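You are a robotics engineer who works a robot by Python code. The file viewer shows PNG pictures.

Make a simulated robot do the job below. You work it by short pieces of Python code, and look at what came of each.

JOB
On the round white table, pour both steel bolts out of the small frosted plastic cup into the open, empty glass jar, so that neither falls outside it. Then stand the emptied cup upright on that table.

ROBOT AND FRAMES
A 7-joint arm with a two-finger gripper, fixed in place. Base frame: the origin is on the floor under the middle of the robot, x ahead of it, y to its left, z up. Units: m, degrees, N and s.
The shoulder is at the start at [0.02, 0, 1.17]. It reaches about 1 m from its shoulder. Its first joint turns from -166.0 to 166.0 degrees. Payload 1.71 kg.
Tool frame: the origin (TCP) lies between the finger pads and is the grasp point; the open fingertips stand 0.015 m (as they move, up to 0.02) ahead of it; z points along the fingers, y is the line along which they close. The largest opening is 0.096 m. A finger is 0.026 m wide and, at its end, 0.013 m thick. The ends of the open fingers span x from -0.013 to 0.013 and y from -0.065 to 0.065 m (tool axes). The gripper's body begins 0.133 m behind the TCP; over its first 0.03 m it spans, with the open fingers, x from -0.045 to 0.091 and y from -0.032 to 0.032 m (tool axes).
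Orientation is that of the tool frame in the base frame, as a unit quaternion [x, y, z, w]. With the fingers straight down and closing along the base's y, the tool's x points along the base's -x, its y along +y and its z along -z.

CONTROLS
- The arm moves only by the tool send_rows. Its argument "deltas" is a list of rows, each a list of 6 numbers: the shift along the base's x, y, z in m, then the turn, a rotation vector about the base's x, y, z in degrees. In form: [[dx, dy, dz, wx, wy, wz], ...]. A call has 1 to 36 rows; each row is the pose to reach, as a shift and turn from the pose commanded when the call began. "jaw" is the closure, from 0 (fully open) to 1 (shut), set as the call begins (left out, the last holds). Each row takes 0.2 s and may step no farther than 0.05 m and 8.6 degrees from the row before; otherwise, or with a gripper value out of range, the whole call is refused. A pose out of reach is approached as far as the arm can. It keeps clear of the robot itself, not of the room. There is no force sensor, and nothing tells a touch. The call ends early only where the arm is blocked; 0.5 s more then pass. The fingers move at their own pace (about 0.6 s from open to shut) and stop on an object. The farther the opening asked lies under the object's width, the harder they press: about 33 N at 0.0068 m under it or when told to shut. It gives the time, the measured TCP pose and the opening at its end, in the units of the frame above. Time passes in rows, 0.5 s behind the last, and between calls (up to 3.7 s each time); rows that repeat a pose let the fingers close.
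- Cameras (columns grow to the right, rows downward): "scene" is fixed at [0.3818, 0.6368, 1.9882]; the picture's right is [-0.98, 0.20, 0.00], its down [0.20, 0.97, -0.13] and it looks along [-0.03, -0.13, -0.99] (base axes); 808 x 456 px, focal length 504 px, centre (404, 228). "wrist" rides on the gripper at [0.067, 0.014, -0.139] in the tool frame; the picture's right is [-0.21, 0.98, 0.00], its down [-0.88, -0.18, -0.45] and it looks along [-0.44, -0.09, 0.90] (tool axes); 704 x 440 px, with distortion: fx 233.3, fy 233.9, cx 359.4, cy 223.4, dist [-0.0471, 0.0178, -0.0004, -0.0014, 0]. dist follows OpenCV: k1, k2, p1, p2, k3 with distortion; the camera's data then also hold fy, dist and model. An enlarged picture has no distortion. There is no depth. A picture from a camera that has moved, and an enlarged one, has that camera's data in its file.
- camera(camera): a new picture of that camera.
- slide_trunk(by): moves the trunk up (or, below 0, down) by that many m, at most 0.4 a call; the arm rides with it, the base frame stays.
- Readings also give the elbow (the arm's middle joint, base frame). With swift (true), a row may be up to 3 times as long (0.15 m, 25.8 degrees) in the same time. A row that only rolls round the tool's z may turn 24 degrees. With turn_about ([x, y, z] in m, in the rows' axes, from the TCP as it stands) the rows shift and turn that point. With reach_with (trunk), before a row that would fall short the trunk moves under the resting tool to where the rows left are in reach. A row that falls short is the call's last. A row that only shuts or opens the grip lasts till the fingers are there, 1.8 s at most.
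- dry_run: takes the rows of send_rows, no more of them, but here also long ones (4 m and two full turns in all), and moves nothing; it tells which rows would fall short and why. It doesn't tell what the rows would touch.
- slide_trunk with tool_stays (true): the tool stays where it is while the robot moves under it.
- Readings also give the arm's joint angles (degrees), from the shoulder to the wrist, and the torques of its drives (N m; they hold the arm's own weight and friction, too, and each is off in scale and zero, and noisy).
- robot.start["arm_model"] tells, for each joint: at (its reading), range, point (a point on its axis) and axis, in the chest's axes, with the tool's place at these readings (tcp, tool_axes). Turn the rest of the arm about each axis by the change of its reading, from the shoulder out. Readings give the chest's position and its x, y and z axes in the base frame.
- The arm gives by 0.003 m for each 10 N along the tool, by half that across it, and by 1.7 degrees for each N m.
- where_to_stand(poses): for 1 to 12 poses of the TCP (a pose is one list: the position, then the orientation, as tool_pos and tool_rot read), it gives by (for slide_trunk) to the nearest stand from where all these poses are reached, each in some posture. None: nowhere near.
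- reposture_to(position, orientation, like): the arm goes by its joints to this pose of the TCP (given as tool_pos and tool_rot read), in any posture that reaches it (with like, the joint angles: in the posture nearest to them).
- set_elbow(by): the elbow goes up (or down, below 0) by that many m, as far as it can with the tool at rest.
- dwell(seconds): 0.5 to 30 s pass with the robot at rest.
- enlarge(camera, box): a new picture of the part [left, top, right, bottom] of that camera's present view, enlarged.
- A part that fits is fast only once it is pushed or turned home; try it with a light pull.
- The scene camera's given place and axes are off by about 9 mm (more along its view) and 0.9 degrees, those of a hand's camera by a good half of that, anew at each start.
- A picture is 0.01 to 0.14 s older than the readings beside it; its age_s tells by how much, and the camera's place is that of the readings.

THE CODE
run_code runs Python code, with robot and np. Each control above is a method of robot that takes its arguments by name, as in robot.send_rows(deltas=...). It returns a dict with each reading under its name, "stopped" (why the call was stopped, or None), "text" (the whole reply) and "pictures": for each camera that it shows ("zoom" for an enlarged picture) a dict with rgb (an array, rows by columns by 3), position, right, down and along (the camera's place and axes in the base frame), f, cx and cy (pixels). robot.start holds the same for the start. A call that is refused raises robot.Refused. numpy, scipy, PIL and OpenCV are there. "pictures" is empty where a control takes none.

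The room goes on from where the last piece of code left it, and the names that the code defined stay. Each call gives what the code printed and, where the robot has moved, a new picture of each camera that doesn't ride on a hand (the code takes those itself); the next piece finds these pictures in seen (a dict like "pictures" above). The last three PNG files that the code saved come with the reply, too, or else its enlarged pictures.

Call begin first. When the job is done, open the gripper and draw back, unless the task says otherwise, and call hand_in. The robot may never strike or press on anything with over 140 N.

Request:
begin()

```text
The code runs in /workdir/runs/start0.
t: 0.0
tool_pos: [0.1226, 0.5063, 1.2082]
tool_rot: [0.0, 1.0, 0.001, -0.001]
grip_width: 0.0958
joint angles: [-75.0, 21.0, 8.4, 86.8, -4.0, 72.2, 84.1]
joint torques: [-0.68, -23.42, -0.06, -5.48, -0.02, -0.07, 0.07]
elbow: [0.0631, 0.1752, 1.5319]
trunk travel left (down, up): [-0.25, 0.136]
chest position: [0.0188, 0.0005, 1.1707]
chest axes: [[0.9999, -0.0002, -0.0165], [0.0002, 1.0, -0.0001], [0.0165, 0.0001, 0.9999]]
at 0 s; pictures: scene
```

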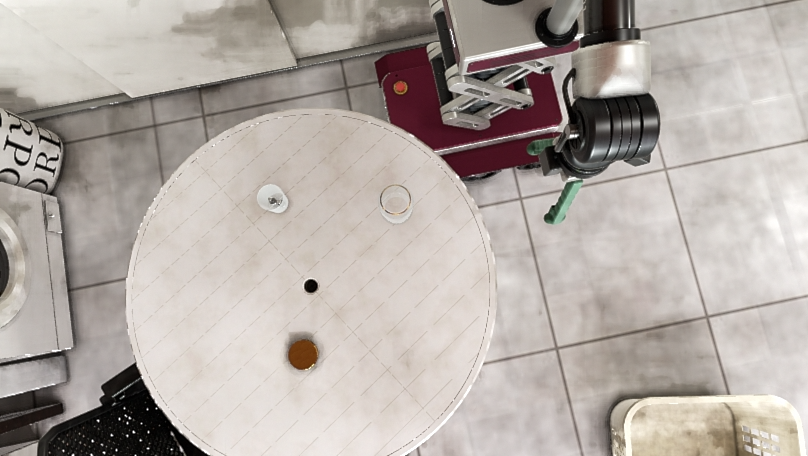

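```python
import json
from PIL import Image
def save(p,name):
    Image.fromarray(p['rgb']).save(name)
print({k:v for k,v in robot.start.items() if k not in('pictures','text')})
print({k:{a:b for a,b in v.items() if a!='rgb'} for k,v in robot.start['pictures'].items()})
r=robot.enlarge(camera='scene',box=[232,160,328,240]);save(r['pictures']['zoom'],'a.png')
print({a:b for a,b in r['pictures']['zoom'].items() if a!='rgb'})
r=robot.enlarge(camera='scene',box=[350,165,446,245]);save(r['pictures']['zoom'],'b.png')
r=robot.camera(camera='wrist');save(r['pictures']['wrist'],'c.png')
print({a:b for a,b in r['pictures']['wrist'].items() if a!='rgb'})
```

```text
{'stopped': None, 't': 0.0, 'tool_pos': [0.1226, 0.5063, 1.2082], 'tool_rot': [0.0, 1.0, 0.001, -0.001], 'grip_width': 0.0958, 'joint angles': [-75.0, 21.0, 8.4, 86.8, -4.0, 72.2, 84.1], 'joint torques': [-0.68, -23.42, -0.06, -5.48, -0.02, -0.07, 0.07], 'elbow': [0.0631, 0.1752, 1.5319], 'trunk travel left (down, up)': [-0.25, 0.136], 'chest position': [0.0188, 0.0005, 1.1707], 'chest axes': [[0.9999, -0.0002, -0.0165], [0.0002, 1.0, -0.0001], [0.0165, 0.0001, 0.9999]], 'arm_model': {'at': [-75.01, 21.01, 8.38, 86.82, -4.05, 72.18, 84.06], 'range': [[-164.0, 164.0], [-84.0, 118.0], [-147.0, 147.0], [2.0, 147.0], [-164.0, 164.0], [-115.0, 115.0], [-172.0, 172.0]], 'point': [[0.0035, -0.0001, -0.1689], [0.0007, -0.0001, 0.0005], [0.01, 0.0417, 0.1134], [0.0358, 0.1751, 0.3632], [0.0502, 0.2888, 0.3675], [0.075, 0.5062, 0.2985], [0.0773, 0.5064, 0.2286]], 'axis': [[0.0165, 0.0001, -0.9999], [-0.9659, 0.2586, -0.0159], [0.0773, 0.3462, 0.935], [-0.9916, 0.1244, 0.0359], [0.108, 0.9476, -0.3006], [-0.9941, 0.1034, -0.0315], [0.0319, 0.0022, -0.9995]], 'slides': [False, False, False, False, False, False, False], 'tcp': [0.0832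, 0.5068, 0.0417], 'tool_axes': [[-0.9995, -0.0001, -0.0319], [-0.0001, 1.0, 0.0022], [0.0319, 0.0022, -0.9995]]}}
{'scene': {'position': array([0.3818, 0.6368, 1.9882]), 'right': array([-0.9788,  0.2048,  0.    ]), 'down': array([ 0.2029,  0.97  , -0.1342]), 'along': array([-0.0275, -0.1314, -0.991 ]), 'f': 503.8, 'cx': 404.0, 'cy': 228.0, 'age_s': 0.113}, 'wrist': {'position': array([0.0559, 0.5208, 1.3477]), 'right': array([0.2058, 0.9786, 0.0016]), 'down': array([ 0.8774, -0.1852,  0.4425]), 'along': array([ 0.4333, -0.0897, -0.8967]), 'f': 233.3, 'cx': 359.4, 'cy': 223.4, 'fy': 233.9, 'dist': array([-0.0471,  0.0178, -0.0004, -0.0014,  0.    ]), 'model': 'radial', 'age_s': 0.139}}
{'position': array([0.3818, 0.6368, 1.9882]), 'right': array([-0.9788,  0.2048,  0.    ]), 'down': array([ 0.2029,  0.97  , -0.1342]), 'along': array([-0.0275, -0.1314, -0.991 ]), 'f': 2871.7, 'cx': 1110.8, 'cy': 387.6, 'age_s': 0.113}
{'position': array([0.0559, 0.5208, 1.3477]), 'right': array([0.2058, 0.9786, 0.0016]), 'down': array([ 0.8774, -0.1852,  0.4425]), 'along': array([ 0.4333, -0.0897, -0.8967]), 'f': 233.3, 'cx': 359.4, 'cy': 223.4, 'fy': 233.9, 'dist': array([-0.0471,  0.0178, -0.0004, -0.0014,  0.    ]), 'model': 'radial', 'age_s': 0.139}
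at 0 s; pictures: a.png, b.png, c.png
```

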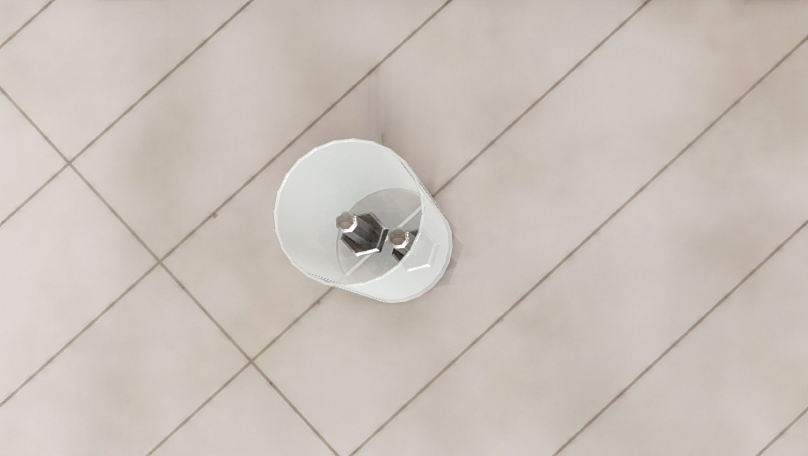

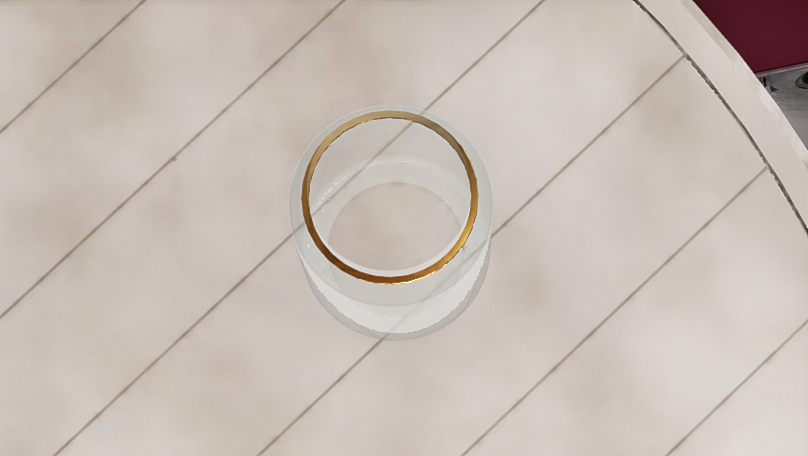

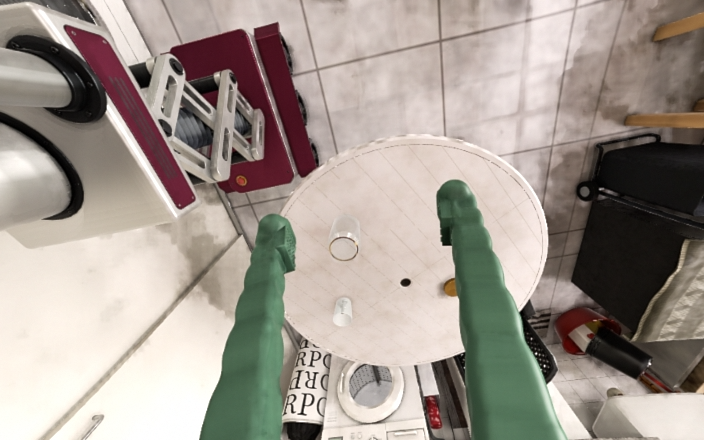

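```python
import cv2
from scipy.spatial.transform import Rotation as R
def ray(p,u,v):
    if 'dist' in p and p.get('dist') is not None:
        K=np.array([[p['f'],0,p['cx']],[0,p.get('fy',p['f']),p['cy']],[0,0,1]])
        x,y=cv2.undistortPoints(np.array([[[u,v]]],float),K,np.array(p['dist']))[0,0]
    else:
        x,y=(u-p['cx'])/p['f'],(v-p['cy'])/p['f']
    d=x*np.array(p['right'])+y*np.array(p['down'])+np.array(p['along'])
    return np.array(p['position']),d/np.linalg.norm(d)
def proj(p,X):
    X=np.atleast_2d(X)-p['position']
    c=np.stack([X@p['right'],X@p['down'],X@p['along']],1)
    K=np.array([[p['f'],0,p['cx']],[0,p.get('fy',p['f']),p['cy']],[0,0,1]])
    d=np.array(p['dist']) if p.get('dist') is not None else np.zeros(5)
    return cv2.projectPoints(c,np.zeros(3),np.zeros(3),K,d)[0][:,0]
def tri(*rs):
    A=np.zeros((3,3));b=np.zeros(3)
    for o,d in rs:
        M=np.eye(3)-np.outer(d,d);A+=M;b+=M@o
    X=np.linalg.solve(A,b)
    return X,[round(float(np.linalg.norm(np.cross(X-o,d))),4) for o,d in rs]
def onz(p,u,v,z):
    o,d=ray(p,u,v);return o+d*(z-o[2])/d[2]
S=robot.start['pictures']['scene'];W0=r['pictures']['wrist']
print('hole',tri(ray(S,311,286),ray(W0,405.5,282.5)))
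print('jar',tri(ray(S,395.4,199.6),ray(W0,344,248)))
print('cup',tri(ray(S,270.4,197.3),ray(W0,342.5,319)))
r=robot.enlarge(camera='wrist',box=[300,200,480,340]);save(r['pictures']['zoom'],'a.png');Z0=r['pictures']['zoom']
print({a:b for a,b in Z0.items() if a!='rgb'})
r=robot.enlarge(camera='scene',box=[255,315,351,395]);save(r['pictures']['zoom'],'b.png')
```

```text
hole (array([0.60168463, 0.56558437, 0.73412594]), [0.0005, 0.0005])
jar (array([0.35607722, 0.4181047 , 0.84940273]), [0.0008, 0.0008])
cup (array([0.64578378, 0.34197673, 0.8071495 ]), [0.0006, 0.0006])
{'position': array([0.0559, 0.5208, 1.3477]), 'right': array([0.2058, 0.9786, 0.0016]), 'down': array([ 0.8774, -0.1852,  0.4425]), 'along': array([ 0.4333, -0.0897, -0.8967]), 'f': 722.6, 'cx': 253.7, 'cy': 73.0, 'age_s': 0.139}
at 0 s; pictures: a.png, b.png
```

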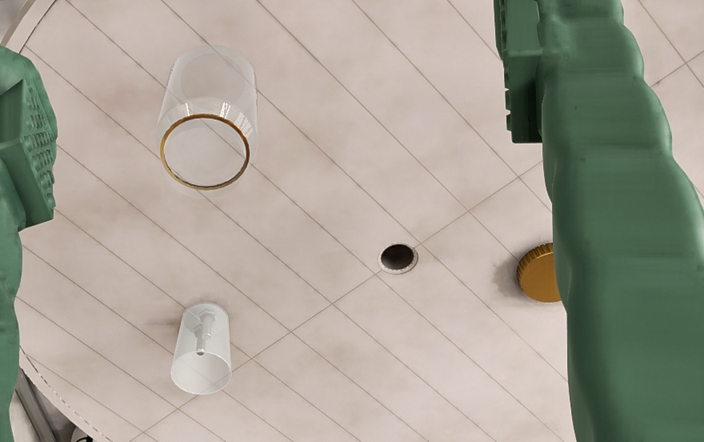

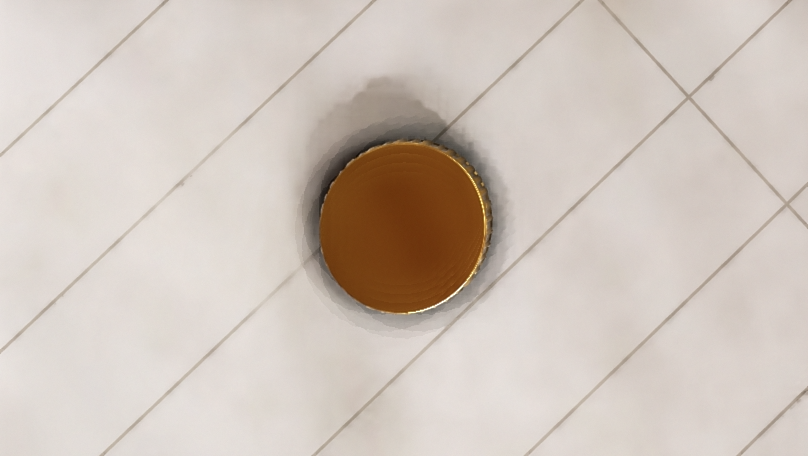

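```python
AM=robot.start['arm_model']
cur={'r':robot.start}
def pose(r=None):
    r=r or cur['r'];return np.array(r['tool_pos']),R.from_quat(r['tool_rot'])
cmd={'p':pose()[0],'R':pose()[1]}
def show(r):
    print({k:r.get(k) for k in('t','stopped','tool_pos','tool_rot','grip_width','joint angles','elbow')})
def rows_to(p1,R1,step=0.03,astep=6,p0=None,R0=None,smooth=True):
    p0=cmd['p'] if p0 is None else p0;R0=cmd['R'] if R0 is None else R0
    dp=np.array(p1)-p0;w=(R1*R0.inv()).as_rotvec(degrees=True)
    k=1.5 if smooth else 1
    n=int(max(2,np.ceil(k*np.linalg.norm(dp)/step),np.ceil(k*np.linalg.norm(w)/astep)))
    s=np.arange(1,n+1)/n
    if smooth:s=s*s*(3-2*s)
    return [list(map(float,np.r_[dp*a,w*a])) for a in s]
def goto(p1,R1=None,step=0.04,astep=7,jaw=None):
    R1=cmd['R'] if R1 is None else R1
    rows=rows_to(p1,R1,step,astep)
    assert len(rows)<=36,len(rows)
    kw={} if jaw is None else {'jaw':jaw}
    r=robot.send_rows(deltas=rows,**kw);cur['r']=r
    if r['stopped']:
        print('STOPPED',r['text']);cmd['p'],cmd['R']=pose(r)
    else:
        cmd['p'],cmd['R']=np.array(p1,float),R1
    show(r);return r
views=[]
def wv(name=None):
    r=robot.camera(camera='wrist');p=r['pictures']['wrist'];views.append(p)
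    if name:save(p,name)
    return p
def zoomat(cam,X,half,name=None,base=None):
    base=base or (S if cam=='scene' else robot.camera(camera='wrist')['pictures']['wrist'])
    u,v=proj(base,X)[0];H,Wd=base['rgb'].shape[:2]
    hv=half*H/Wd
    box=[int(max(0,u-half)),int(max(0,v-hv)),int(min(Wd,u+half)),int(min(H,v+hv))]
    p=robot.enlarge(camera=cam,box=box)['pictures']['zoom']
    if name:save(p,name)
    return p
Rdown=R.from_quat([0,1,0,0])
r=goto([0.33,0.40,1.02],Rdown)
print(r['text'])
W1=wv('a.png')
J=np.array([0.356,0.418,0.849]);C=np.array([0.646,0.342,0.807])
Zj1=zoomat('wrist',J-[0,0,0.04],90,'b.png');Zc1=zoomat('wrist',C-[0,0,0.04],60,'c.png')
```

```text
{'t': 3.6, 'stopped': None, 'tool_pos': [0.3269, 0.4008, 1.0195], 'tool_rot': [0.0, 1.0, 0.002, -0.001], 'grip_width': 0.0958, 'joint angles': [-52.0, 29.7, 3.0, 107.1, -3.1, 42.7, 56.9], 'elbow': [0.163, 0.1858, 1.5025]}
t: 3.6
tool_pos: [0.3269, 0.4008, 1.0195]
tool_rot: [0.0, 1.0, 0.002, -0.001]
grip_width: 0.0958
joint angles: [-52.0, 29.7, 3.0, 107.1, -3.1, 42.7, 56.9]
joint torques: [-0.71, -24.87, -0.51, -4.08, -0.05, 0.03, 0.07]
elbow: [0.163, 0.1858, 1.5025]
joints allow a turn about the tool's z of: [150.0, -280.0]
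trunk travel left (down, up): [-0.25, 0.136]
chest position: [0.019, 0.0006, 1.1707]
chest axes: [[0.9999, -0.0002, -0.0165], [0.0002, 1.0, -0.0001], [0.0165, 0.0001, 0.9999]]
at 4 s; pictures: scene, a.png, b.png, c.png
```

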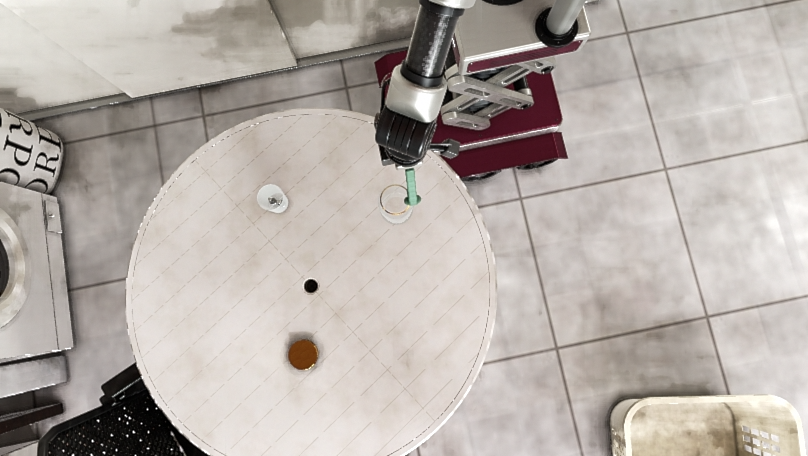

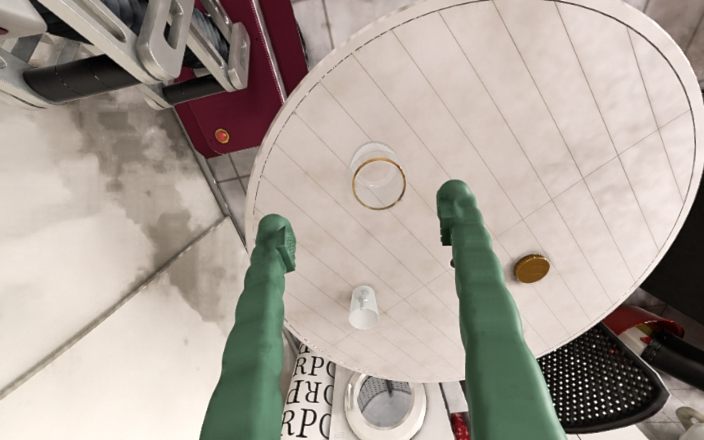

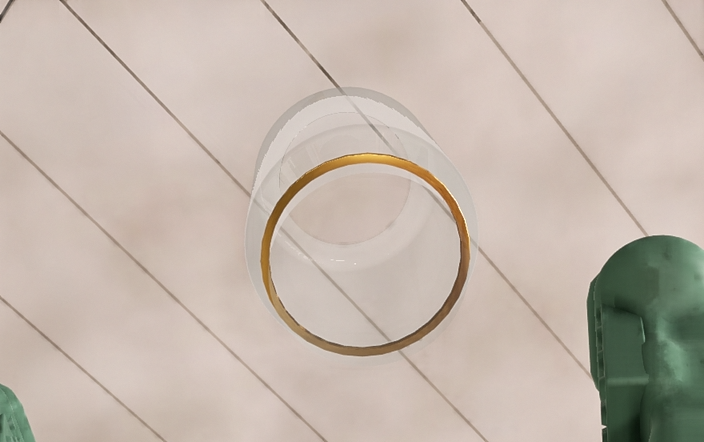

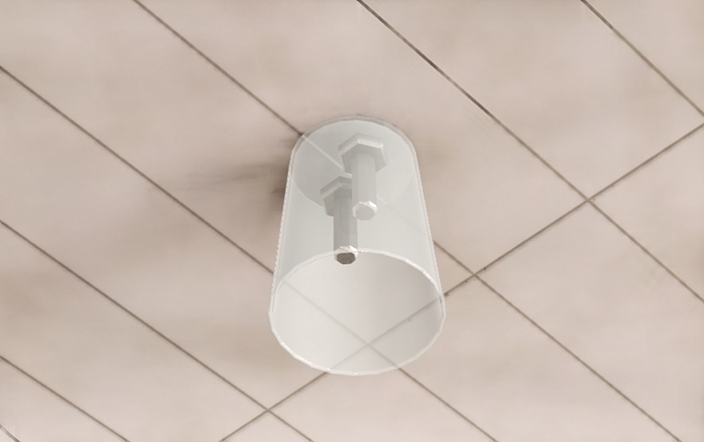

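```python
r=goto([0.52,0.33,0.98],Rdown)
W2=wv('a.png')
Zj2=zoomat('wrist',J-[0,0,0.04],90,'b.png');Zc2=zoomat('wrist',C-[0,0,0.04],70,'c.png')
```

```text
{'t': 5.6, 'stopped': None, 'tool_pos': [0.5191, 0.3282, 0.9806], 'tool_rot': [0.0, 1.0, 0.001, -0.002], 'grip_width': 0.0958, 'joint angles': [-32.6, 42.8, 2.6, 88.5, -2.8, 48.2, 36.3], 'elbow': [0.2717, 0.1636, 1.4379]}
at 6 s; pictures: scene, a.png, b.png, c.png
```

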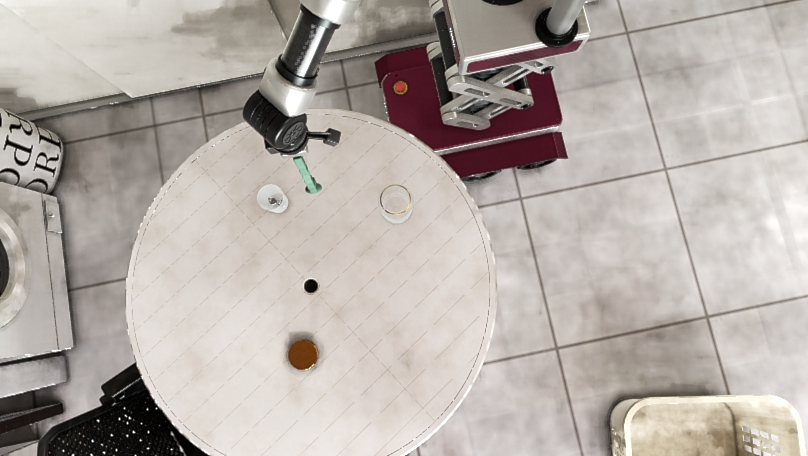

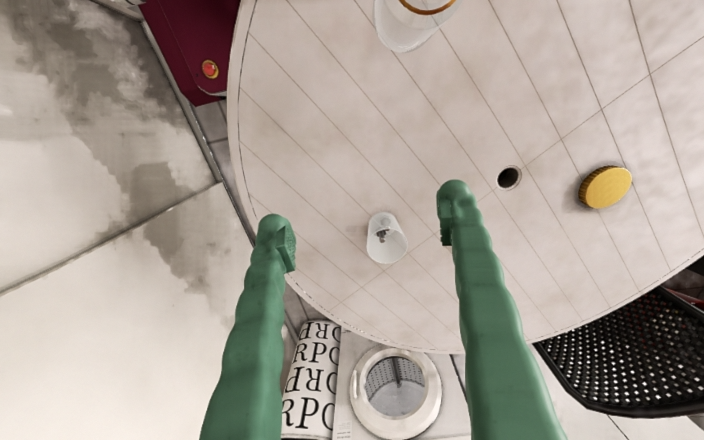

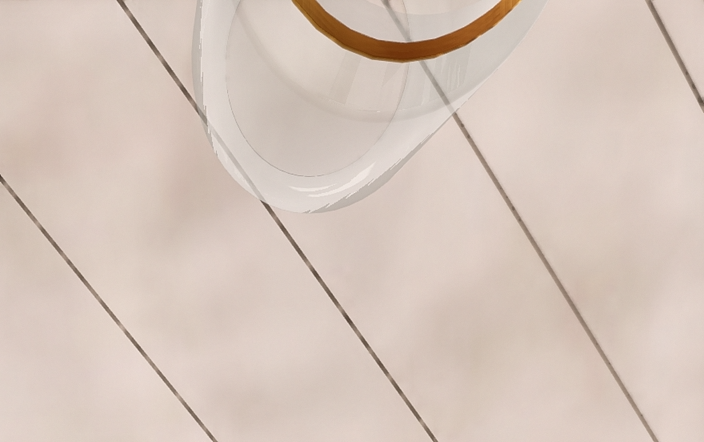

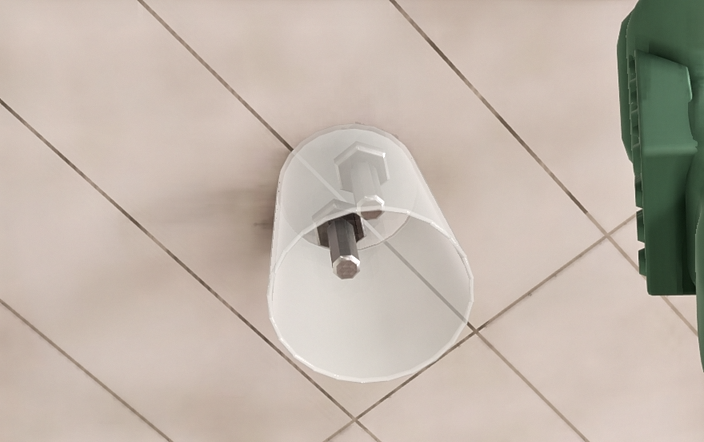

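```python
Rz=lambda a:R.from_euler('z',a,degrees=True)
r=goto([0.50,0.34,0.98],Rz(90)*Rdown)
W3=wv('a.png')
Zj3=zoomat('wrist',J-[0,0,0.04],90);Zc3=zoomat('wrist',C-[0,0,0.04],80,'b.png')
r=goto([0.50,0.42,0.98],Rz(160)*Rdown)
W4=wv('c.png')
Zj4=zoomat('wrist',J-[0,0,0.04],90);Zc4=zoomat('wrist',C-[0,0,0.04],80)
```

```text
{'t': 10.0, 'stopped': None, 'tool_pos': [0.4995, 0.3396, 0.9792], 'tool_rot': [0.708, -0.706, -0.001, 0.0], 'grip_width': 0.0958, 'joint angles': [-20.5, 44.2, 24.8, 90.7, -23.1, 49.6, -36.1], 'elbow': [0.3024, 0.1218, 1.4334]}
{'t': 13.5, 'stopped': None, 'tool_pos': [0.4983, 0.4208, 0.9797], 'tool_rot': [0.985, -0.174, -0.003, 0.0], 'grip_width': 0.0958, 'joint angles': [-20.8, 54.4, 39.8, 77.3, -37.1, 61.0, -93.5], 'elbow': [0.3341, 0.1454, 1.3815]}
at 14 s; pictures: scene, a.png, b.png, c.png
```

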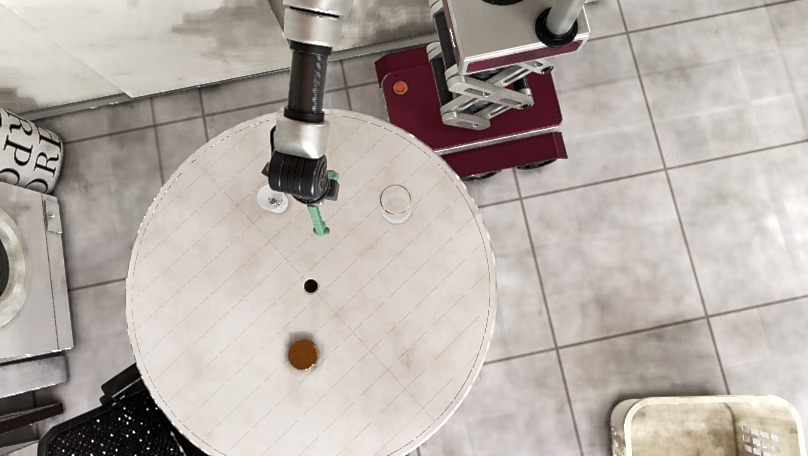

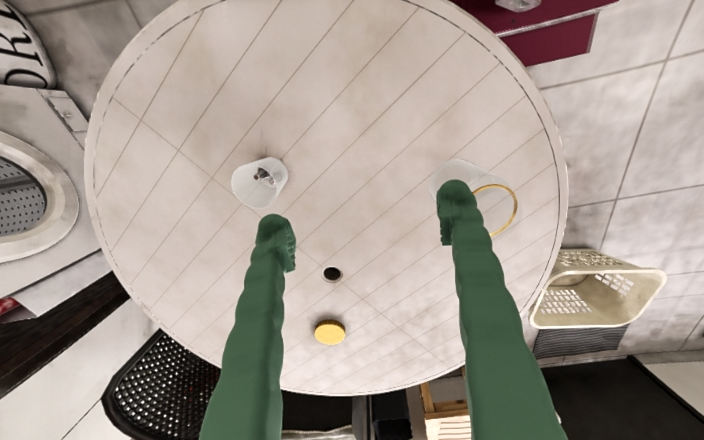

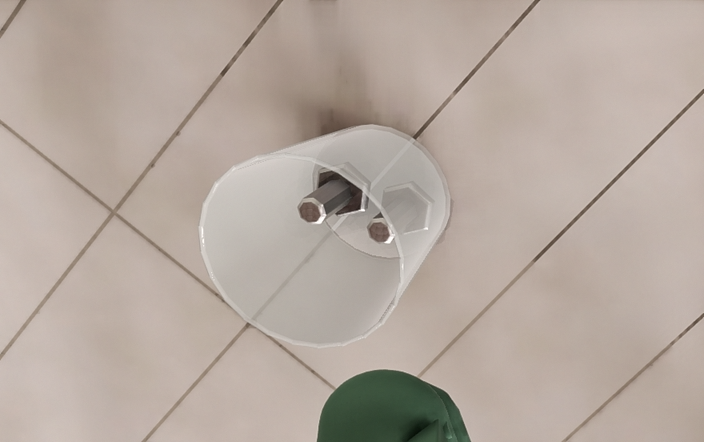

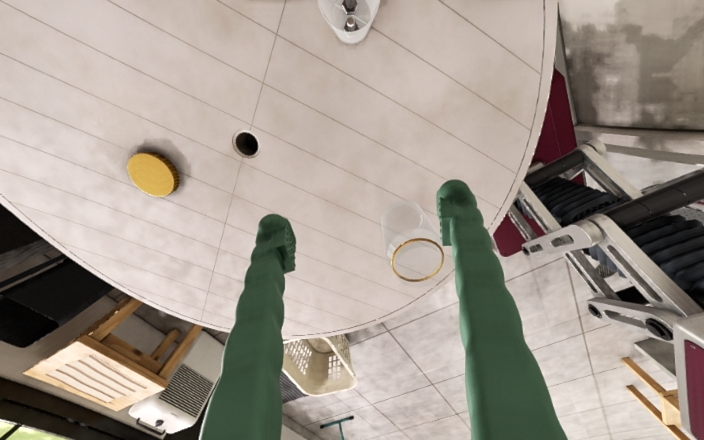

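```python
save(Zj4,'a.png');save(Zc4,'b.png')
Zh4=zoomat('wrist',[0.60,0.5,0.734],110,'c.png')
```

```text
at 14 s; pictures: a.png, b.png, c.png
```

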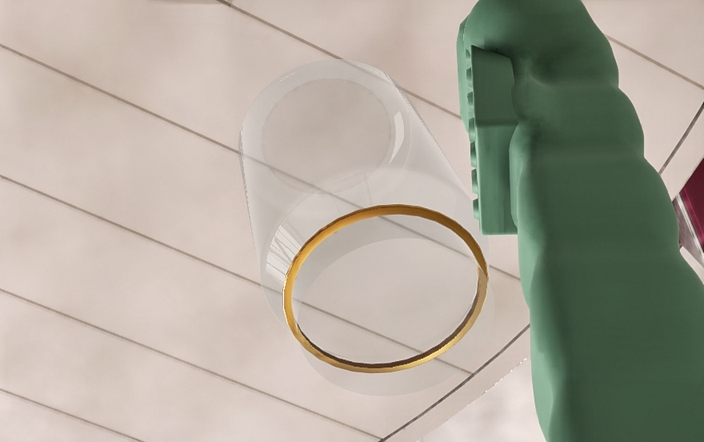

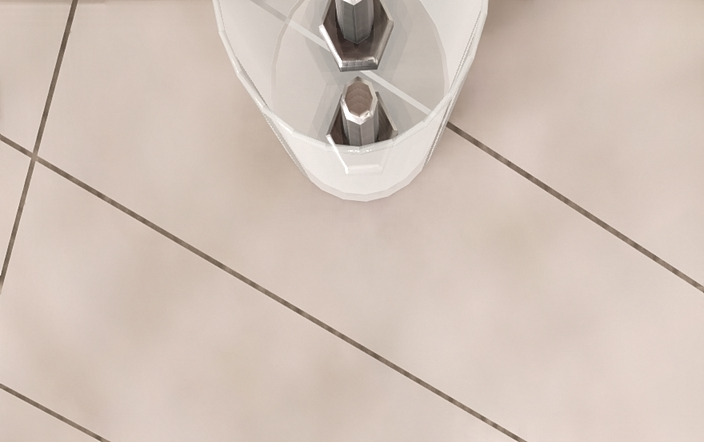

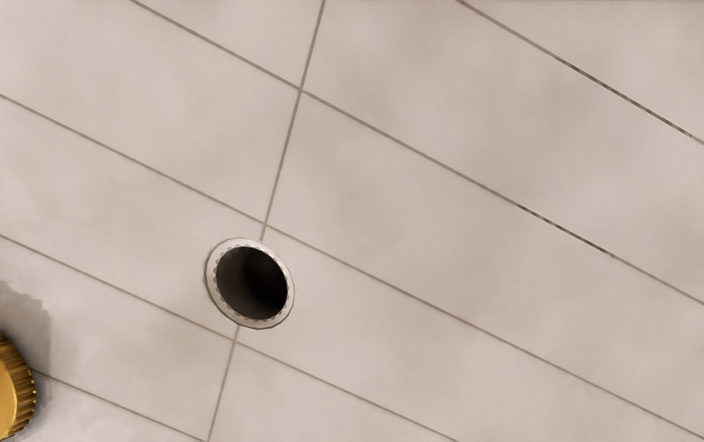

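```python
from scipy.optimize import least_squares
def zs(box):
    p=dict(S);l,t,r_,b=box
    return p
Sc=dict(S,f=2871.7,cx=1110.8,cy=387.6)
Sj=robot.enlarge(camera='scene',box=[350,165,446,245])['pictures']['zoom']
def corr(p,x):
    # x: 6 wrist (cam-frame rot, trans), 6 scene
    sc=np.linalg.norm(np.array(p['position'])-S['position'])<1e-3
    y=x[6:12] if sc else x[:6]
    M=np.stack([p['right'],p['down'],p['along']],1)
    q=dict(p);M2=M@R.from_rotvec(y[:3]).as_matrix()
    q['position']=np.array(p['position'])+M@y[3:6];q['right'],q['down'],q['along']=M2.T
    return q
def gold(p):
    h=cv2.cvtColor(p['rgb'],cv2.COLOR_RGB2HSV)
    m=(h[...,0]>8)&(h[...,0]<28)&(h[...,1]>90)&(h[...,2]>60)
    v,u=np.nonzero(m);return np.stack([u,v],1)+0.5
pts={'B':[(Sc,160,261),(Zc1,369,345),(Zc2,356,419),(Zc3,115,212)],
'C':[(Sc,251,360),(Zc1,474,274),(Zc2,476,331),(Zc3,249,323)],
'D':[(Sc,346,455),(Zc1,589,199),(Zc2,608,234),(Zc4,35,156)],
'H':[(S,311,286),(Z0,398,258.5),(W2,509,178),(W3,332,274),(Zh4,249.5,283)],
'b1':[(Sc,345,220),(Zc1,346,257),(Zc2,346,267),(Zc3,311,210)],
'b2':[(Sc,399,238),(Zc1,365,210),(Zc2,371,206),(Zc3,380,230),(Zc4,359,100)]}
rng=np.random.default_rng(0)
def sub(a,n=40):return a[rng.choice(len(a),n,replace=False)]
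gj=gold(Sj);gj=gj[gj[:,0]<520]
g0=gold(Z0);g0=g0[g0[:,0]<300]
circ={'jar':[(Sj,sub(gj)),(Zj1,sub(gold(Zj1))),(Zj4,sub(gold(Zj4))),(Z0,sub(g0))],
'rim':[(Sc,np.array([(275,210),(300,158),(350,139),(400,160),(422,210),(400,263),(345,286),(295,265)])),
(Zc1,np.array([(270,313),(300,264),(355,249),(420,268),(444,308),(420,355),(355,375),(295,358)])),
(Zc2,np.array([(268,298),(295,237),(370,207),(440,228),(473,290),(445,350),(365,382),(295,357)])),
(Zc3,np.array([(200,235),(225,174),(280,154),(350,178),(402,255),(385,320),(325,347),(245,320)]))],
'base':[(Sc,np.array([(452,243),(440,280),(395,302),(440,207)])),(Zc1,np.array([(355,116),(305,135),(405,133)])),(Zc2,np.array([(355,124),(305,141),(400,140)])),(Zc3,np.array([(375,125),(420,143),(449,195)])),(Zc4,np.array([(362,202),(325,191),(400,189)]))]}
def rays(p,uv):
    return np.array([ray(p,*a)[1] for a in uv])
names=list(pts)
x0=np.r_[np.zeros(12),np.concatenate([tri(*[ray(*o) for o in pts[n]])[0] for n in names]),[0.356,0.418,0.849,0.033],[0.646,0.342,0.81,0.03],[0.025]]
def res(x,verbose=False):
    out=[x[:3]/np.radians(0.4),x[3:6]/0.003,x[6:9]/np.radians(0.7),x[9:12]/0.007]
    P=x[12:12+3*len(names)].reshape(-1,3);k=12+3*len(names)
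    for n,X in zip(names,P):
        for p,u,v in pts[n]:
            o,d=ray(corr(p,x),u,v);e=np.cross(X-o,d);out.append(e/0.0007)
            if verbose:print(n,round(np.linalg.norm(e)*1000,1),end='; ')
    zt=P[:3,2].mean();out.append((P[:3,2]-zt)/0.0003)
    cs={'jar':x[k:k+4],'rim':x[k+4:k+8],'base':np.r_[x[k+4:k+6],zt,x[k+8]]}
    for n,c in cs.items():
        for p,uv in circ[n]:
            q=corr(p,x);d=rays(q,uv);o=q['position'];X=o+d*((c[2]-o[2])/d[:,2])[:,None]
            e=np.linalg.norm(X[:,:2]-c[:2],axis=1)-c[3];out.append(e/(0.003 if n=='jar' else 0.0012))
            if verbose:print(n,round(e.std()*1000,1),round(e.mean()*1000,1),end='; ')
    return np.concatenate(out)
sol=least_squares(res,x0,x_scale=0.01);X=sol.x;res(X,True);print()
np.set_printoptions(precision=4,suppress=True)
print(np.degrees(X[:3]),X[3:6],np.degrees(X[6:9]),X[9:12]);print(X[12:30].reshape(-1,3));print(X[30:])
```

```text
B 0.3; B 0.2; B 0.5; B 0.8; C 0.3; C 0.9; C 0.3; C 0.3; D 1.9; D 0.8; D 0.3; D 1.7; H 0.2; H 0.6; H 0.4; H 1.6; H 1.3; b1 0.3; b1 0.4; b1 0.2; b1 0.9; b2 0.4; b2 0.6; b2 0.2; b2 0.6; b2 0.7; jar 0.8 0.1; jar 0.9 -0.1; jar 1.2 0.1; jar 0.8 -0.1; rim 0.3 -0.3; rim 0.4 0.1; rim 0.3 0.1; rim 0.6 0.1; base 0.3 0.1; base 0.2 -0.0; base 0.3 -0.6; base 0.3 0.4; base 0.5 0.1; 
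[-0.2709 -0.0847 -0.5927] [-0.0009 -0.0002  0.0031] [-0.164  -0.2756 -0.1757] [ 0.0053 -0.0041 -0.0137]
[[0.7531 0.3281 0.7369]
 [0.7204 0.3806 0.7369]
 [0.6869 0.4332 0.737 ]
 [0.6053 0.5662 0.7342]
 [0.6602 0.3355 0.7733]
 [0.6396 0.3475 0.7713]]
[0.3562 0.4174 0.8592 0.0341 0.6498 0.3416 0.8108 0.0316 0.0266]
at 14 s; pictures: 036_zoom.png
```

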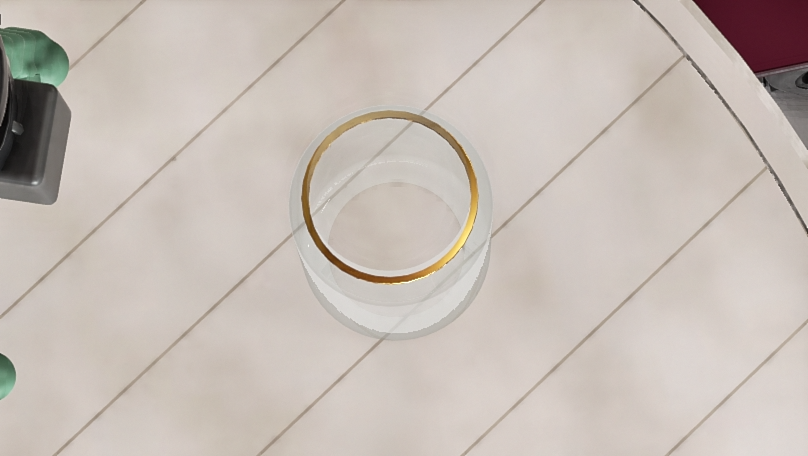

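```python
ZT=0.737;CUP=np.array([0.6498,0.3416]);JAR=np.array([0.3562,0.4174,0.8592]);HC=0.074
q0=np.array(AM['at']);lim=np.array(AM['range']);PT=np.array(AM['point']);AX=np.array(AM['axis']);AX/=np.linalg.norm(AX,axis=1)[:,None]
CH=np.array(robot.start['chest axes']).T;CP=np.array(robot.start['chest position'])
TA=R.from_matrix(np.array(AM['tool_axes']).T).as_matrix();TP=np.array(AM['tcp'])
def rod(a,t):
    K=np.array([[0,-a[2],a[1]],[a[2],0,-a[0]],[-a[1],a[0],0]]);return np.eye(3)+np.sin(t)*K+(1-np.cos(t))*K@K
def fk(q,dz=0,full=False):
    M=CH.copy();t=CP+[0,0,dz];ps=[];ax=[]
    for i in range(7):
        ps.append(M@PT[i]+t);ax.append(M@AX[i])
        Ri=rod(AX[i],np.radians(q[i]-q0[i]));t=t+M@(PT[i]-Ri@PT[i]);M=M@Ri
    p=M@TP+t;Rm=M@TA
    return (p,Rm,np.array(ps),np.array(ax)) if full else (p,Rm)
print(fk(cur['r']['joint angles']),cur['r']['tool_pos'])
def ik(p,Rm,q,dz=0,it=60,w=0.05):
    q=np.array(q,float);mid=lim.mean(1);hr=(lim[:,1]-lim[:,0])/2
    for _ in range(it):
        pp,RR,ps,ax=fk(q,dz,True)
        e=np.r_[p-pp,0.3*R.from_matrix(Rm@RR.T).as_rotvec()]
        Jm=np.r_[np.cross(ax,pp-ps).T,0.3*ax.T]
        Ji=Jm.T@np.linalg.inv(Jm@Jm.T+1e-4*np.eye(6))
        dq=Ji@e+(np.eye(7)-Ji@Jm)@(-w*((q-mid)/hr)**3)
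        m=np.abs(dq).max()
        if m>0.3:dq*=0.3/m
        q=np.clip(q+np.degrees(dq),lim[:,0],lim[:,1])
        if np.linalg.norm(e)<3e-4 and _>2:break
    return q,np.linalg.norm(e)
def Rtool(az,pitch,up):
    a,p=np.radians([az,pitch]);z=np.array([np.cos(p)*np.cos(a),np.cos(p)*np.sin(a),-np.sin(p)])
    x=np.array([np.sin(p)*np.cos(a),np.sin(p)*np.sin(a),np.cos(p)])*(1 if up else -1)
    return R.from_matrix(np.stack([x,np.cross(z,x),z],1))
G=np.r_[CUP,ZT+0.036]
for dz in(0,-0.15):
  for az in(-10,10,30,50,70,90):
    for up in (1,):
        sols=[]
        for s in range(12):
            q,e=ik(G,Rtool(az,15,up).as_matrix(),np.r_[-30,50,rng.uniform(-60,60),80,rng.uniform(-160,160),rng.uniform(-60,60),rng.uniform(-160,160)],dz)
            if e<1e-3 and not any(np.abs(q-a).max()<45 for a in sols):sols.append(q)
        for q in sols:print(dz,az,up,q.round(0),fk(q,dz,True)[2][3].round(2))
```

```text
(array([0.482 , 0.4207, 0.9892]), array([[ 0.94  , -0.3412,  0.0109],
       [-0.3412, -0.94  , -0.0007],
       [ 0.0105, -0.0031, -1.    ]])) [0.4983, 0.4208, 0.9797]
0 -10 1 [ -33.   90.   19.   74. -133.   77.  -25.] [0.35 0.23 1.14]
0 -10 1 [-83. 116. -71.  74. 162. -12. 133.] [0.1  0.35 0.99]
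0 -10 1 [-16. 101.  49.  74.  20. -90. 134.] [0.39 0.13 1.07]
0 10 1 [ -71.   99.  -45.   87. -136.   42.   37.] [0.18 0.36 1.08]
0 10 1 [-18.  90.  26.  87.  14. -77. 153.] [0.4  0.14 1.14]
0 10 1 [ -83.  118.  -69.   87.   36.  -24. -105.] [0.1  0.34 0.97]
0 10 1 [  8. 118.  69.  87. 162.  76. -73.] [ 0.37 -0.01  0.97]
0 10 1 [ -31.   85.    9.   87. -156.   72.  -11.] [0.36 0.21 1.17]
0 30 1 [ -66.  103.  -50.   91.   20.  -62. -126.] [0.21 0.34 1.06]
0 30 1 [  7.  99.  45.  91. 159.  61. -48.] [ 0.41 -0.02  1.08]
0 30 1 [ -5.  90.  28.  91. -15. -66. 151.] [0.42 0.05 1.14]
0 30 1 [ 20. 118.  67.  91. -27. -50. 103.] [ 0.36 -0.09  0.97]
0 30 1 [ -59.   96.  -41.   91. -164.   66.   43.] [0.24 0.33 1.1 ]
0 50 1 [ 13.  98.  44.  86. -50. -40. 148.] [ 0.41 -0.07  1.09]
0 50 1 [ -2.  88.  21.  86. 137.  56. -12.] [0.42 0.03 1.15]
0 50 1 [ -63.  118.  -69.   86.   16.  -79. -108.] [0.21 0.3  0.97]
0 50 1 [ -22.   85.   -5.   86.  -31.  -70. -171.] [0.4  0.15 1.17]
0 70 1 [  24.  113.   69.   71. -161.  -17. -131.] [ 0.37 -0.12  1.  ]
0 70 1 [ 26. 118.  76.  71.  -6.  17.  67.] [ 0.35 -0.12  0.97]
0 70 1 [ -12.   89.   -1.   71.  -64.  -66. -161.] [0.41 0.08 1.14]
0 70 1 [ 19. 104.  54.  71.  60.  26.  22.] [ 0.39 -0.09  1.05]
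0 90 1 [-7. 98.  2. 42. 84. 72. 41.] [0.41 0.05 1.08]
0 90 1 [ -16.  100.  -22.   42.  -71.  -83. -138.] [0.4  0.1  1.07]
0 90 1 [  10.  108.   57.   42. -161.  -54. -123.] [ 0.4  -0.03  1.03]
0 90 1 [ 12. 112.  70.  42.   2.  53.  64.] [ 0.39 -0.04  1.01]
-0.15 -10 1 [-81.  87. -58.  91. -90.  17.  -2.] [0.12 0.39 1.02]
-0.15 -10 1 [-11.  85.  54.  91.  29. -96. 130.] [0.41 0.11 1.03]
-0.15 -10 1 [ -40.   68.    7.   91. -122.   68.  -22.] [0.31 0.25 1.14]
-0.15 10 1 [-35.  64.   4. 104.  29. -66. 171.] [0.33 0.22 1.16]
-0.15 10 1 [ -12.   72.   34.  104. -160.   77.  -34.] [0.4  0.1  1.12]
-0.15 10 1 [ 11. 108.  78. 104.  -5. -84.  95.] [ 0.4  -0.04  0.89]
-0.15 10 1 [ -76.   84.  -54.  104. -153.   39.   49.] [0.15 0.38 1.04]
-0.15 10 1 [-88. 114. -84. 104.  -6. -31. -63.] [0.07 0.36 0.85]
-0.15 30 1 [ -48.   68.  -25.  107.    1.  -66. -156.] [0.29 0.27 1.14]
-0.15 30 1 [  3.  74.  40. 107.  -7. -63. 141.] [0.42 0.   1.1 ]
-0.15 30 1 [ 23. 107.  77. 107.  -7. -57.  89.] [ 0.39 -0.11  0.9 ]
-0.15 50 1 [ -50.   78.  -45.  102.  -19.  -82. -136.] [0.3  0.29 1.08]
-0.15 50 1 [ 23.  88.  59. 102. -28. -32. 125.] [ 0.4  -0.13  1.02]
-0.15 50 1 [ 32. 117.  88. 102.  17. -27.  48.] [ 0.34 -0.15  0.83]
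-0.15 50 1 [-21.  65.  -4. 102. 146.  66.  11.] [0.38 0.13 1.16]
-0.15 50 1 [ 24.  90.  61. 102. 154.  31. -59.] [ 0.4  -0.13  1.01]
-0.15 70 1 [ -53.  117.  -94.   89.   13. -104.  -90.] [0.26 0.27 0.84]
-0.15 70 1 [27. 95. 68. 89. 42. 10. 41.] [ 0.39 -0.15  0.97]
-0.15 70 1 [   1.   70.   18.   89.  -76.  -52. -163.] [0.41 0.01 1.12]
-0.15 70 1 [ -34.   75.  -35.   89.  -46.  -87. -143.] [0.36 0.2  1.09]
-0.15 70 1 [  29.   98.   71.   89. -162.   -8. -118.] [ 0.39 -0.16  0.95]
-0.15 70 1 [ 30. 102.  76.  89. 159.  -8. -83.] [ 0.38 -0.16  0.93]
-0.15 90 1 [-3. 76. 10. 66. 78. 67. 40.] [0.42 0.03 1.08]
-0.15 90 1 [  19.   92.   60.   66. -161.  -43. -115.] [ 0.41 -0.1   0.99]
-0.15 90 1 [  -1.   77.   14.   66. -105.  -65. -139.] [0.42 0.02 1.08]
at 14 s; pictures: none, as the robot has not moved
```

```python
Ry=R.from_euler('y',0.0165).as_matrix()
CH=Ry@np.array(robot.start['chest axes']).T;CP=Ry@np.array(robot.start['chest position'])
print(fk(cur['r']['joint angles'])[0],cur['r']['tool_pos'])
HG=0.034;RR_=0.0316
def pour_pose(azp,tilt,pitch=12,side=1,lipback=0.014,liph=0.012,hg=HG):
    a=np.radians(azp);f=np.array([np.cos(a),np.sin(a),0]);l=np.array([-np.sin(a),np.cos(a),0])*side
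    Rt=R.from_rotvec(np.cross([0,0,1],l)*np.radians(tilt))
    lip=JAR-l*lipback+[0,0,liph]
    p=lip-Rt.apply(l*RR_+[0,0,HC-hg])
    return p,Rt*Rtool(azp,pitch,1)
def track(path,q,dz):
    qs=[]
    for p,Rr in path:
        q,e=ik(p,Rr.as_matrix(),q,dz,w=0.02)
        if e>2e-3:return None
        qs.append(q)
    return np.array(qs)
from scipy.spatial.transform import Slerp
def seg(a,b,n=6):
    sl=Slerp([0,1],R.concatenate([a[1],b[1]]));return [(a[0]+(b[0]-a[0])*s,sl(s)) for s in np.arange(1,n+1)/n]
G=np.r_[CUP,ZT+HG]
for dz in(0,-0.1,-0.2):
  for azg,azp in((50,70),(50,85),(55,100),(60,90)):
    Rg=Rtool(azg,12,1)
    pre=(G-0.08*Rg.apply([0,0,1]),Rg)
    path=[pre]+seg(pre,(G,Rg),2)+seg((G,Rg),(G+[0,0,.12],Rg),2)+seg((G+[0,0,.12],Rg),pour_pose(azp,0,liph=0.08))+[pour_pose(azp,t,liph=max(0.01,0.08-t*0.001)) for t in range(10,151,10)]
    qs=track(path,[-5,75,15,90,135,60,0],dz)
    if qs is None:print(dz,azg,azp,'fail');continue
    m=np.minimum(qs-lim[:,0],lim[:,1]-qs).min(0)
    print(dz,azg,azp,'margin',m.round(0),'\n   ',qs[0].round(0),qs[2].round(0),qs[10].round(0),qs[-1].round(0),fk(qs[-1],dz,True)[2][3].round(2))
```

```text
[0.4982 0.4207 0.9811] [0.4983, 0.4208, 0.9797]
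0 50 70 fail
0 50 85 margin [137.  31. 127.  25.  22.   6.   3.] 
    [ -1.  83.  12. 103. 137.  74. -14.] [ -6.  87.  16.  88. 139.  65. -10.] [ -7.  69.  20. 121. 116.  64. -17.] [ -27.   79.    4.  120.  124.  109. -169.] [0.4  0.18 1.2 ]
0 55 100 margin [155.  31. 128.  34.  30.  30.   8.] 
    [ -1.  83.  10.  99. 129.  72.  -9.] [ -5.  87.  14.  86. 132.  63.  -5.] [ -9.  69.  18. 109.  95.  61.   0.] [  -9.   80.   17.  112.   99.   85. -164.] [0.44 0.08 1.2 ]
0 60 90 margin [143.  30. 128.  28.  38.  13.   3.] 
    [  0.  83.   9.  95. 122.  70.  -4.] [ -5.  88.  13.  82. 124.  62.  -0.] [ -8.  69.  19. 117. 109.  63. -11.] [ -21.   79.    7.  118.  116.  102. -169.] [0.41 0.15 1.2 ]
-0.1 50 70 fail
-0.1 50 85 margin [136.  45. 123.  15.  20.   7.   8.] 
    [ -0.  69.  14. 114. 139.  72. -13.] [ -5.  73.  17. 101. 142.  64. -10.] [ -5.  54.  24. 128. 118.  61. -10.] [ -28.   64.    3.  132.  127.  108. -164.] [0.37 0.18 1.21]
-0.1 55 100 margin [155.  44. 124.  24.  29.  30.  11.] 
    [  1.  69.  12. 111. 131.  70.  -8.] [ -4.  74.  15.  98. 134.  62.  -5.] [ -6.  56.  22. 116.  94.  58.   7.] [  -9.   66.   19.  122.  103.   85. -161.] [0.42 0.07 1.2 ]
-0.1 60 90 margin [141.  44. 125.  18.  38.  13.   8.] 
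    [  2.  69.  11. 107. 123.  68.  -3.] [ -4.  74.  14.  95. 126.  61.   0.] [ -6.  54.  22. 125. 110.  60.  -4.] [ -23.   64.    6.  129.  119.  102. -164.] [0.39 0.15 1.21]
-0.2 50 70 margin [116.  58. 121.   1.   4.   0.  22.] 
    [  1.  55.  16. 122. 140.  67.  -8.] [ -5.  60.  18. 109. 144.  60.  -6.] [ -9.  35.  26. 142. 143.  65.  -9.] [ -48.   48.   -8.  145.  158.  115. -150.] [0.26 0.24 1.21]
-0.2 50 85 margin [137.  58. 119.   8.  20.  13.  15.] 
    [  1.  55.  16. 122. 140.  67.  -8.] [ -5.  60.  18. 109. 144.  60.  -6.] [ -2.  39.  28. 132. 117.  57.   3.] [ -27.   47.    5.  139.  130.  102. -157.] [0.33 0.15 1.21]
-0.2 55 100 margin [157.  58. 119.  18.  29.  32.  19.] 
    [  2.  55.  14. 119. 131.  65.  -3.] [ -3.  60.  17. 106. 135.  58.  -1.] [ -2.  42.  27. 119.  92.  57.  19.] [  -7.   50.   22.  129.  107.   83. -153.] [0.37 0.06 1.19]
-0.2 60 90 margin [142.  57. 121.  11.  36.  18.  16.] 
    [  3.  56.  13. 115. 122.  64.   2.] [ -3.  61.  16. 103. 127.  57.   4.] [ -4.  39.  26. 128. 108.  58.   9.] [ -22.   47.    8.  136.  122.   97. -156.] [0.34 0.12 1.21]
at 14 s; pictures: none, as the robot has not moved
```

```python
AZG=58;PITCH=12
Rg=Rtool(AZG,PITCH,1);zg=Rg.apply([0,0,1])
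r=goto([0.50,0.38,1.08])
ph=np.r_[(G-0.08*zg)[:2],1.05]
qt,e=ik(ph,Rg.as_matrix(),[0,45,14,105,125,55,0]);print(qt.round(0),e)
qc=np.array(r['joint angles'])
for s in np.linspace(0,1,6):
    p,_,ps,_=fk(qc+(qt-qc)*s,0,True);print(p,ps[3],ps[5])
r=robot.reposture_to(position=list(map(float,ph)),orientation=list(map(float,Rg.as_quat())),like=list(map(float,qt)));cur['r']=r;show(r)
cmd['p'],cmd['R']=ph,Rg
W5=wv('a.png')
```

```text
{'t': 14.9, 'stopped': None, 'tool_pos': [0.4989, 0.3833, 1.0799], 'tool_rot': [0.985, -0.174, -0.002, -0.001], 'grip_width': 0.0958, 'joint angles': [-15.0, 44.4, 43.7, 79.5, -32.0, 68.1, -97.9], 'elbow': [0.3044, 0.1021, 1.4382]}
[  5.  47.  16. 119. 125.  60.   5.] 1.7746684533353106e-05
[0.4964 0.3823 1.081 ] [0.3276 0.1042 1.4341] [0.4972 0.3823 1.338 ]
[0.4034 0.3765 1.0533] [0.3384 0.0823 1.4296] [0.5169 0.3288 1.2788]
[0.3656 0.3969 1.0714] [0.3474 0.0592 1.4254] [0.5259 0.2665 1.2241]
[0.4056 0.4134 1.0967] [0.3543 0.035  1.4213] [0.5224 0.1986 1.1757]
[0.505  0.3828 1.094 ] [0.359  0.01   1.4175] [0.5055 0.1291 1.1351]
[0.6083 0.2752 1.05  ] [ 0.3615 -0.0155  1.4139] [0.4752 0.0621 1.1034]
{'t': 19.4, 'stopped': None, 'tool_pos': [0.6083, 0.2757, 1.0492], 'tool_rot': [0.68, 0.377, 0.55, -0.306], 'grip_width': 0.0958, 'joint angles': [5.1, 46.8, 16.6, 119.0, 124.9, 59.6, 4.7], 'elbow': [0.337, -0.0176, 1.4198]}
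at 19 s; pictures: scene, a.png
```

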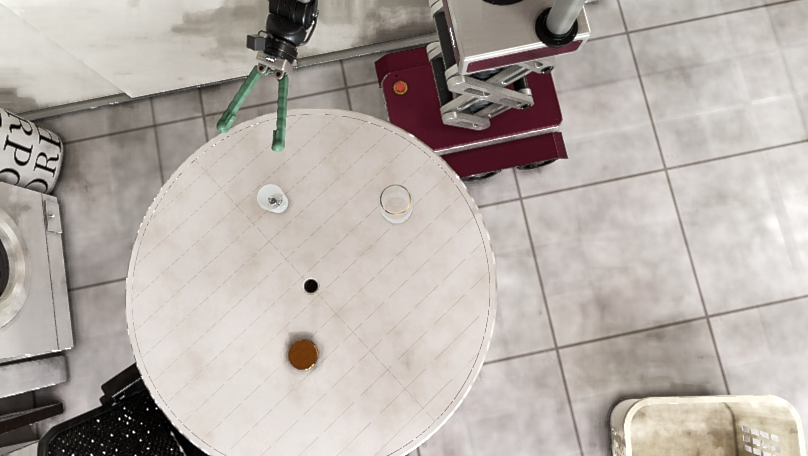

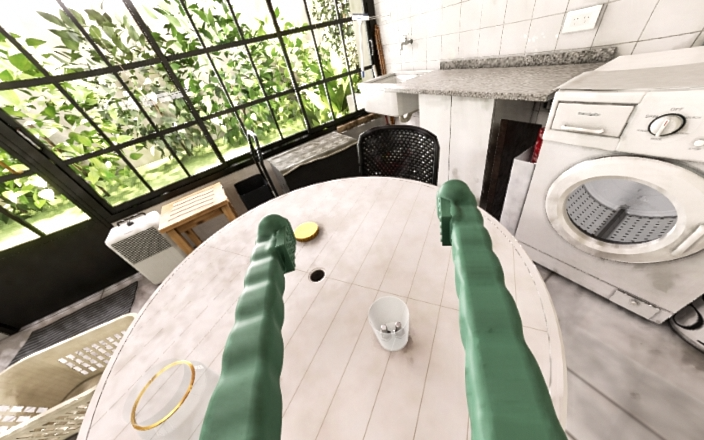

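```python
def hold(n=4,jaw=None):
    kw={} if jaw is None else {'jaw':jaw}
    r=robot.send_rows(deltas=[[0]*6]*n,**kw);cur['r']=r;show(r);return r
Scorr=corr(S,X)
zoomat('scene',ph-0.04*zg,70,'a.png')
r=hold(4,0.4)
zoomat('scene',ph-0.04*zg,70,'b.png')
r=hold(4,0.0)
r=robot.slide_trunk(by=-0.17);cur['r']=r;print(r['text'])
cmd['p']=ph+[0,0,-0.17]
W6=wv('c.png')
```

```text
{'t': 20.8, 'stopped': None, 'tool_pos': [0.6084, 0.2757, 1.049], 'tool_rot': [0.682, 0.376, 0.549, -0.304], 'grip_width': 0.058, 'joint angles': [5.1, 46.7, 16.6, 119.1, 125.0, 59.5, 4.8], 'elbow': [0.337, -0.0176, 1.4198]}
{'t': 22.0, 'stopped': None, 'tool_pos': [0.6083, 0.2758, 1.049], 'tool_rot': [0.682, 0.377, 0.548, -0.304], 'grip_width': 0.0959, 'joint angles': [5.1, 46.7, 16.6, 119.1, 125.1, 59.4, 4.8], 'elbow': [0.337, -0.0176, 1.4198]}
t: 24.7
tool_pos: [0.6084, 0.2755, 0.8803]
tool_rot: [0.682, 0.377, 0.548, -0.305]
grip_width: 0.0959
joint angles: [4.8, 46.8, 16.3, 118.6, 124.8, 59.5, 5.3]
joint torques: [-0.9, -27.55, 1.77, -2.32, 0.15, 1.85, 0.0]
elbow: [0.3382, -0.0142, 1.2489]
trunk travel left (down, up): [-0.08, 0.306]
chest position: [0.0183, -0.0006, 1.0012]
chest axes: [[0.9999, 0.0, -0.0168], [0.0, 1.0, -0.0001], [0.0168, 0.0001, 0.9999]]
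at 25 s; pictures: scene, a.png, b.png, c.png
```

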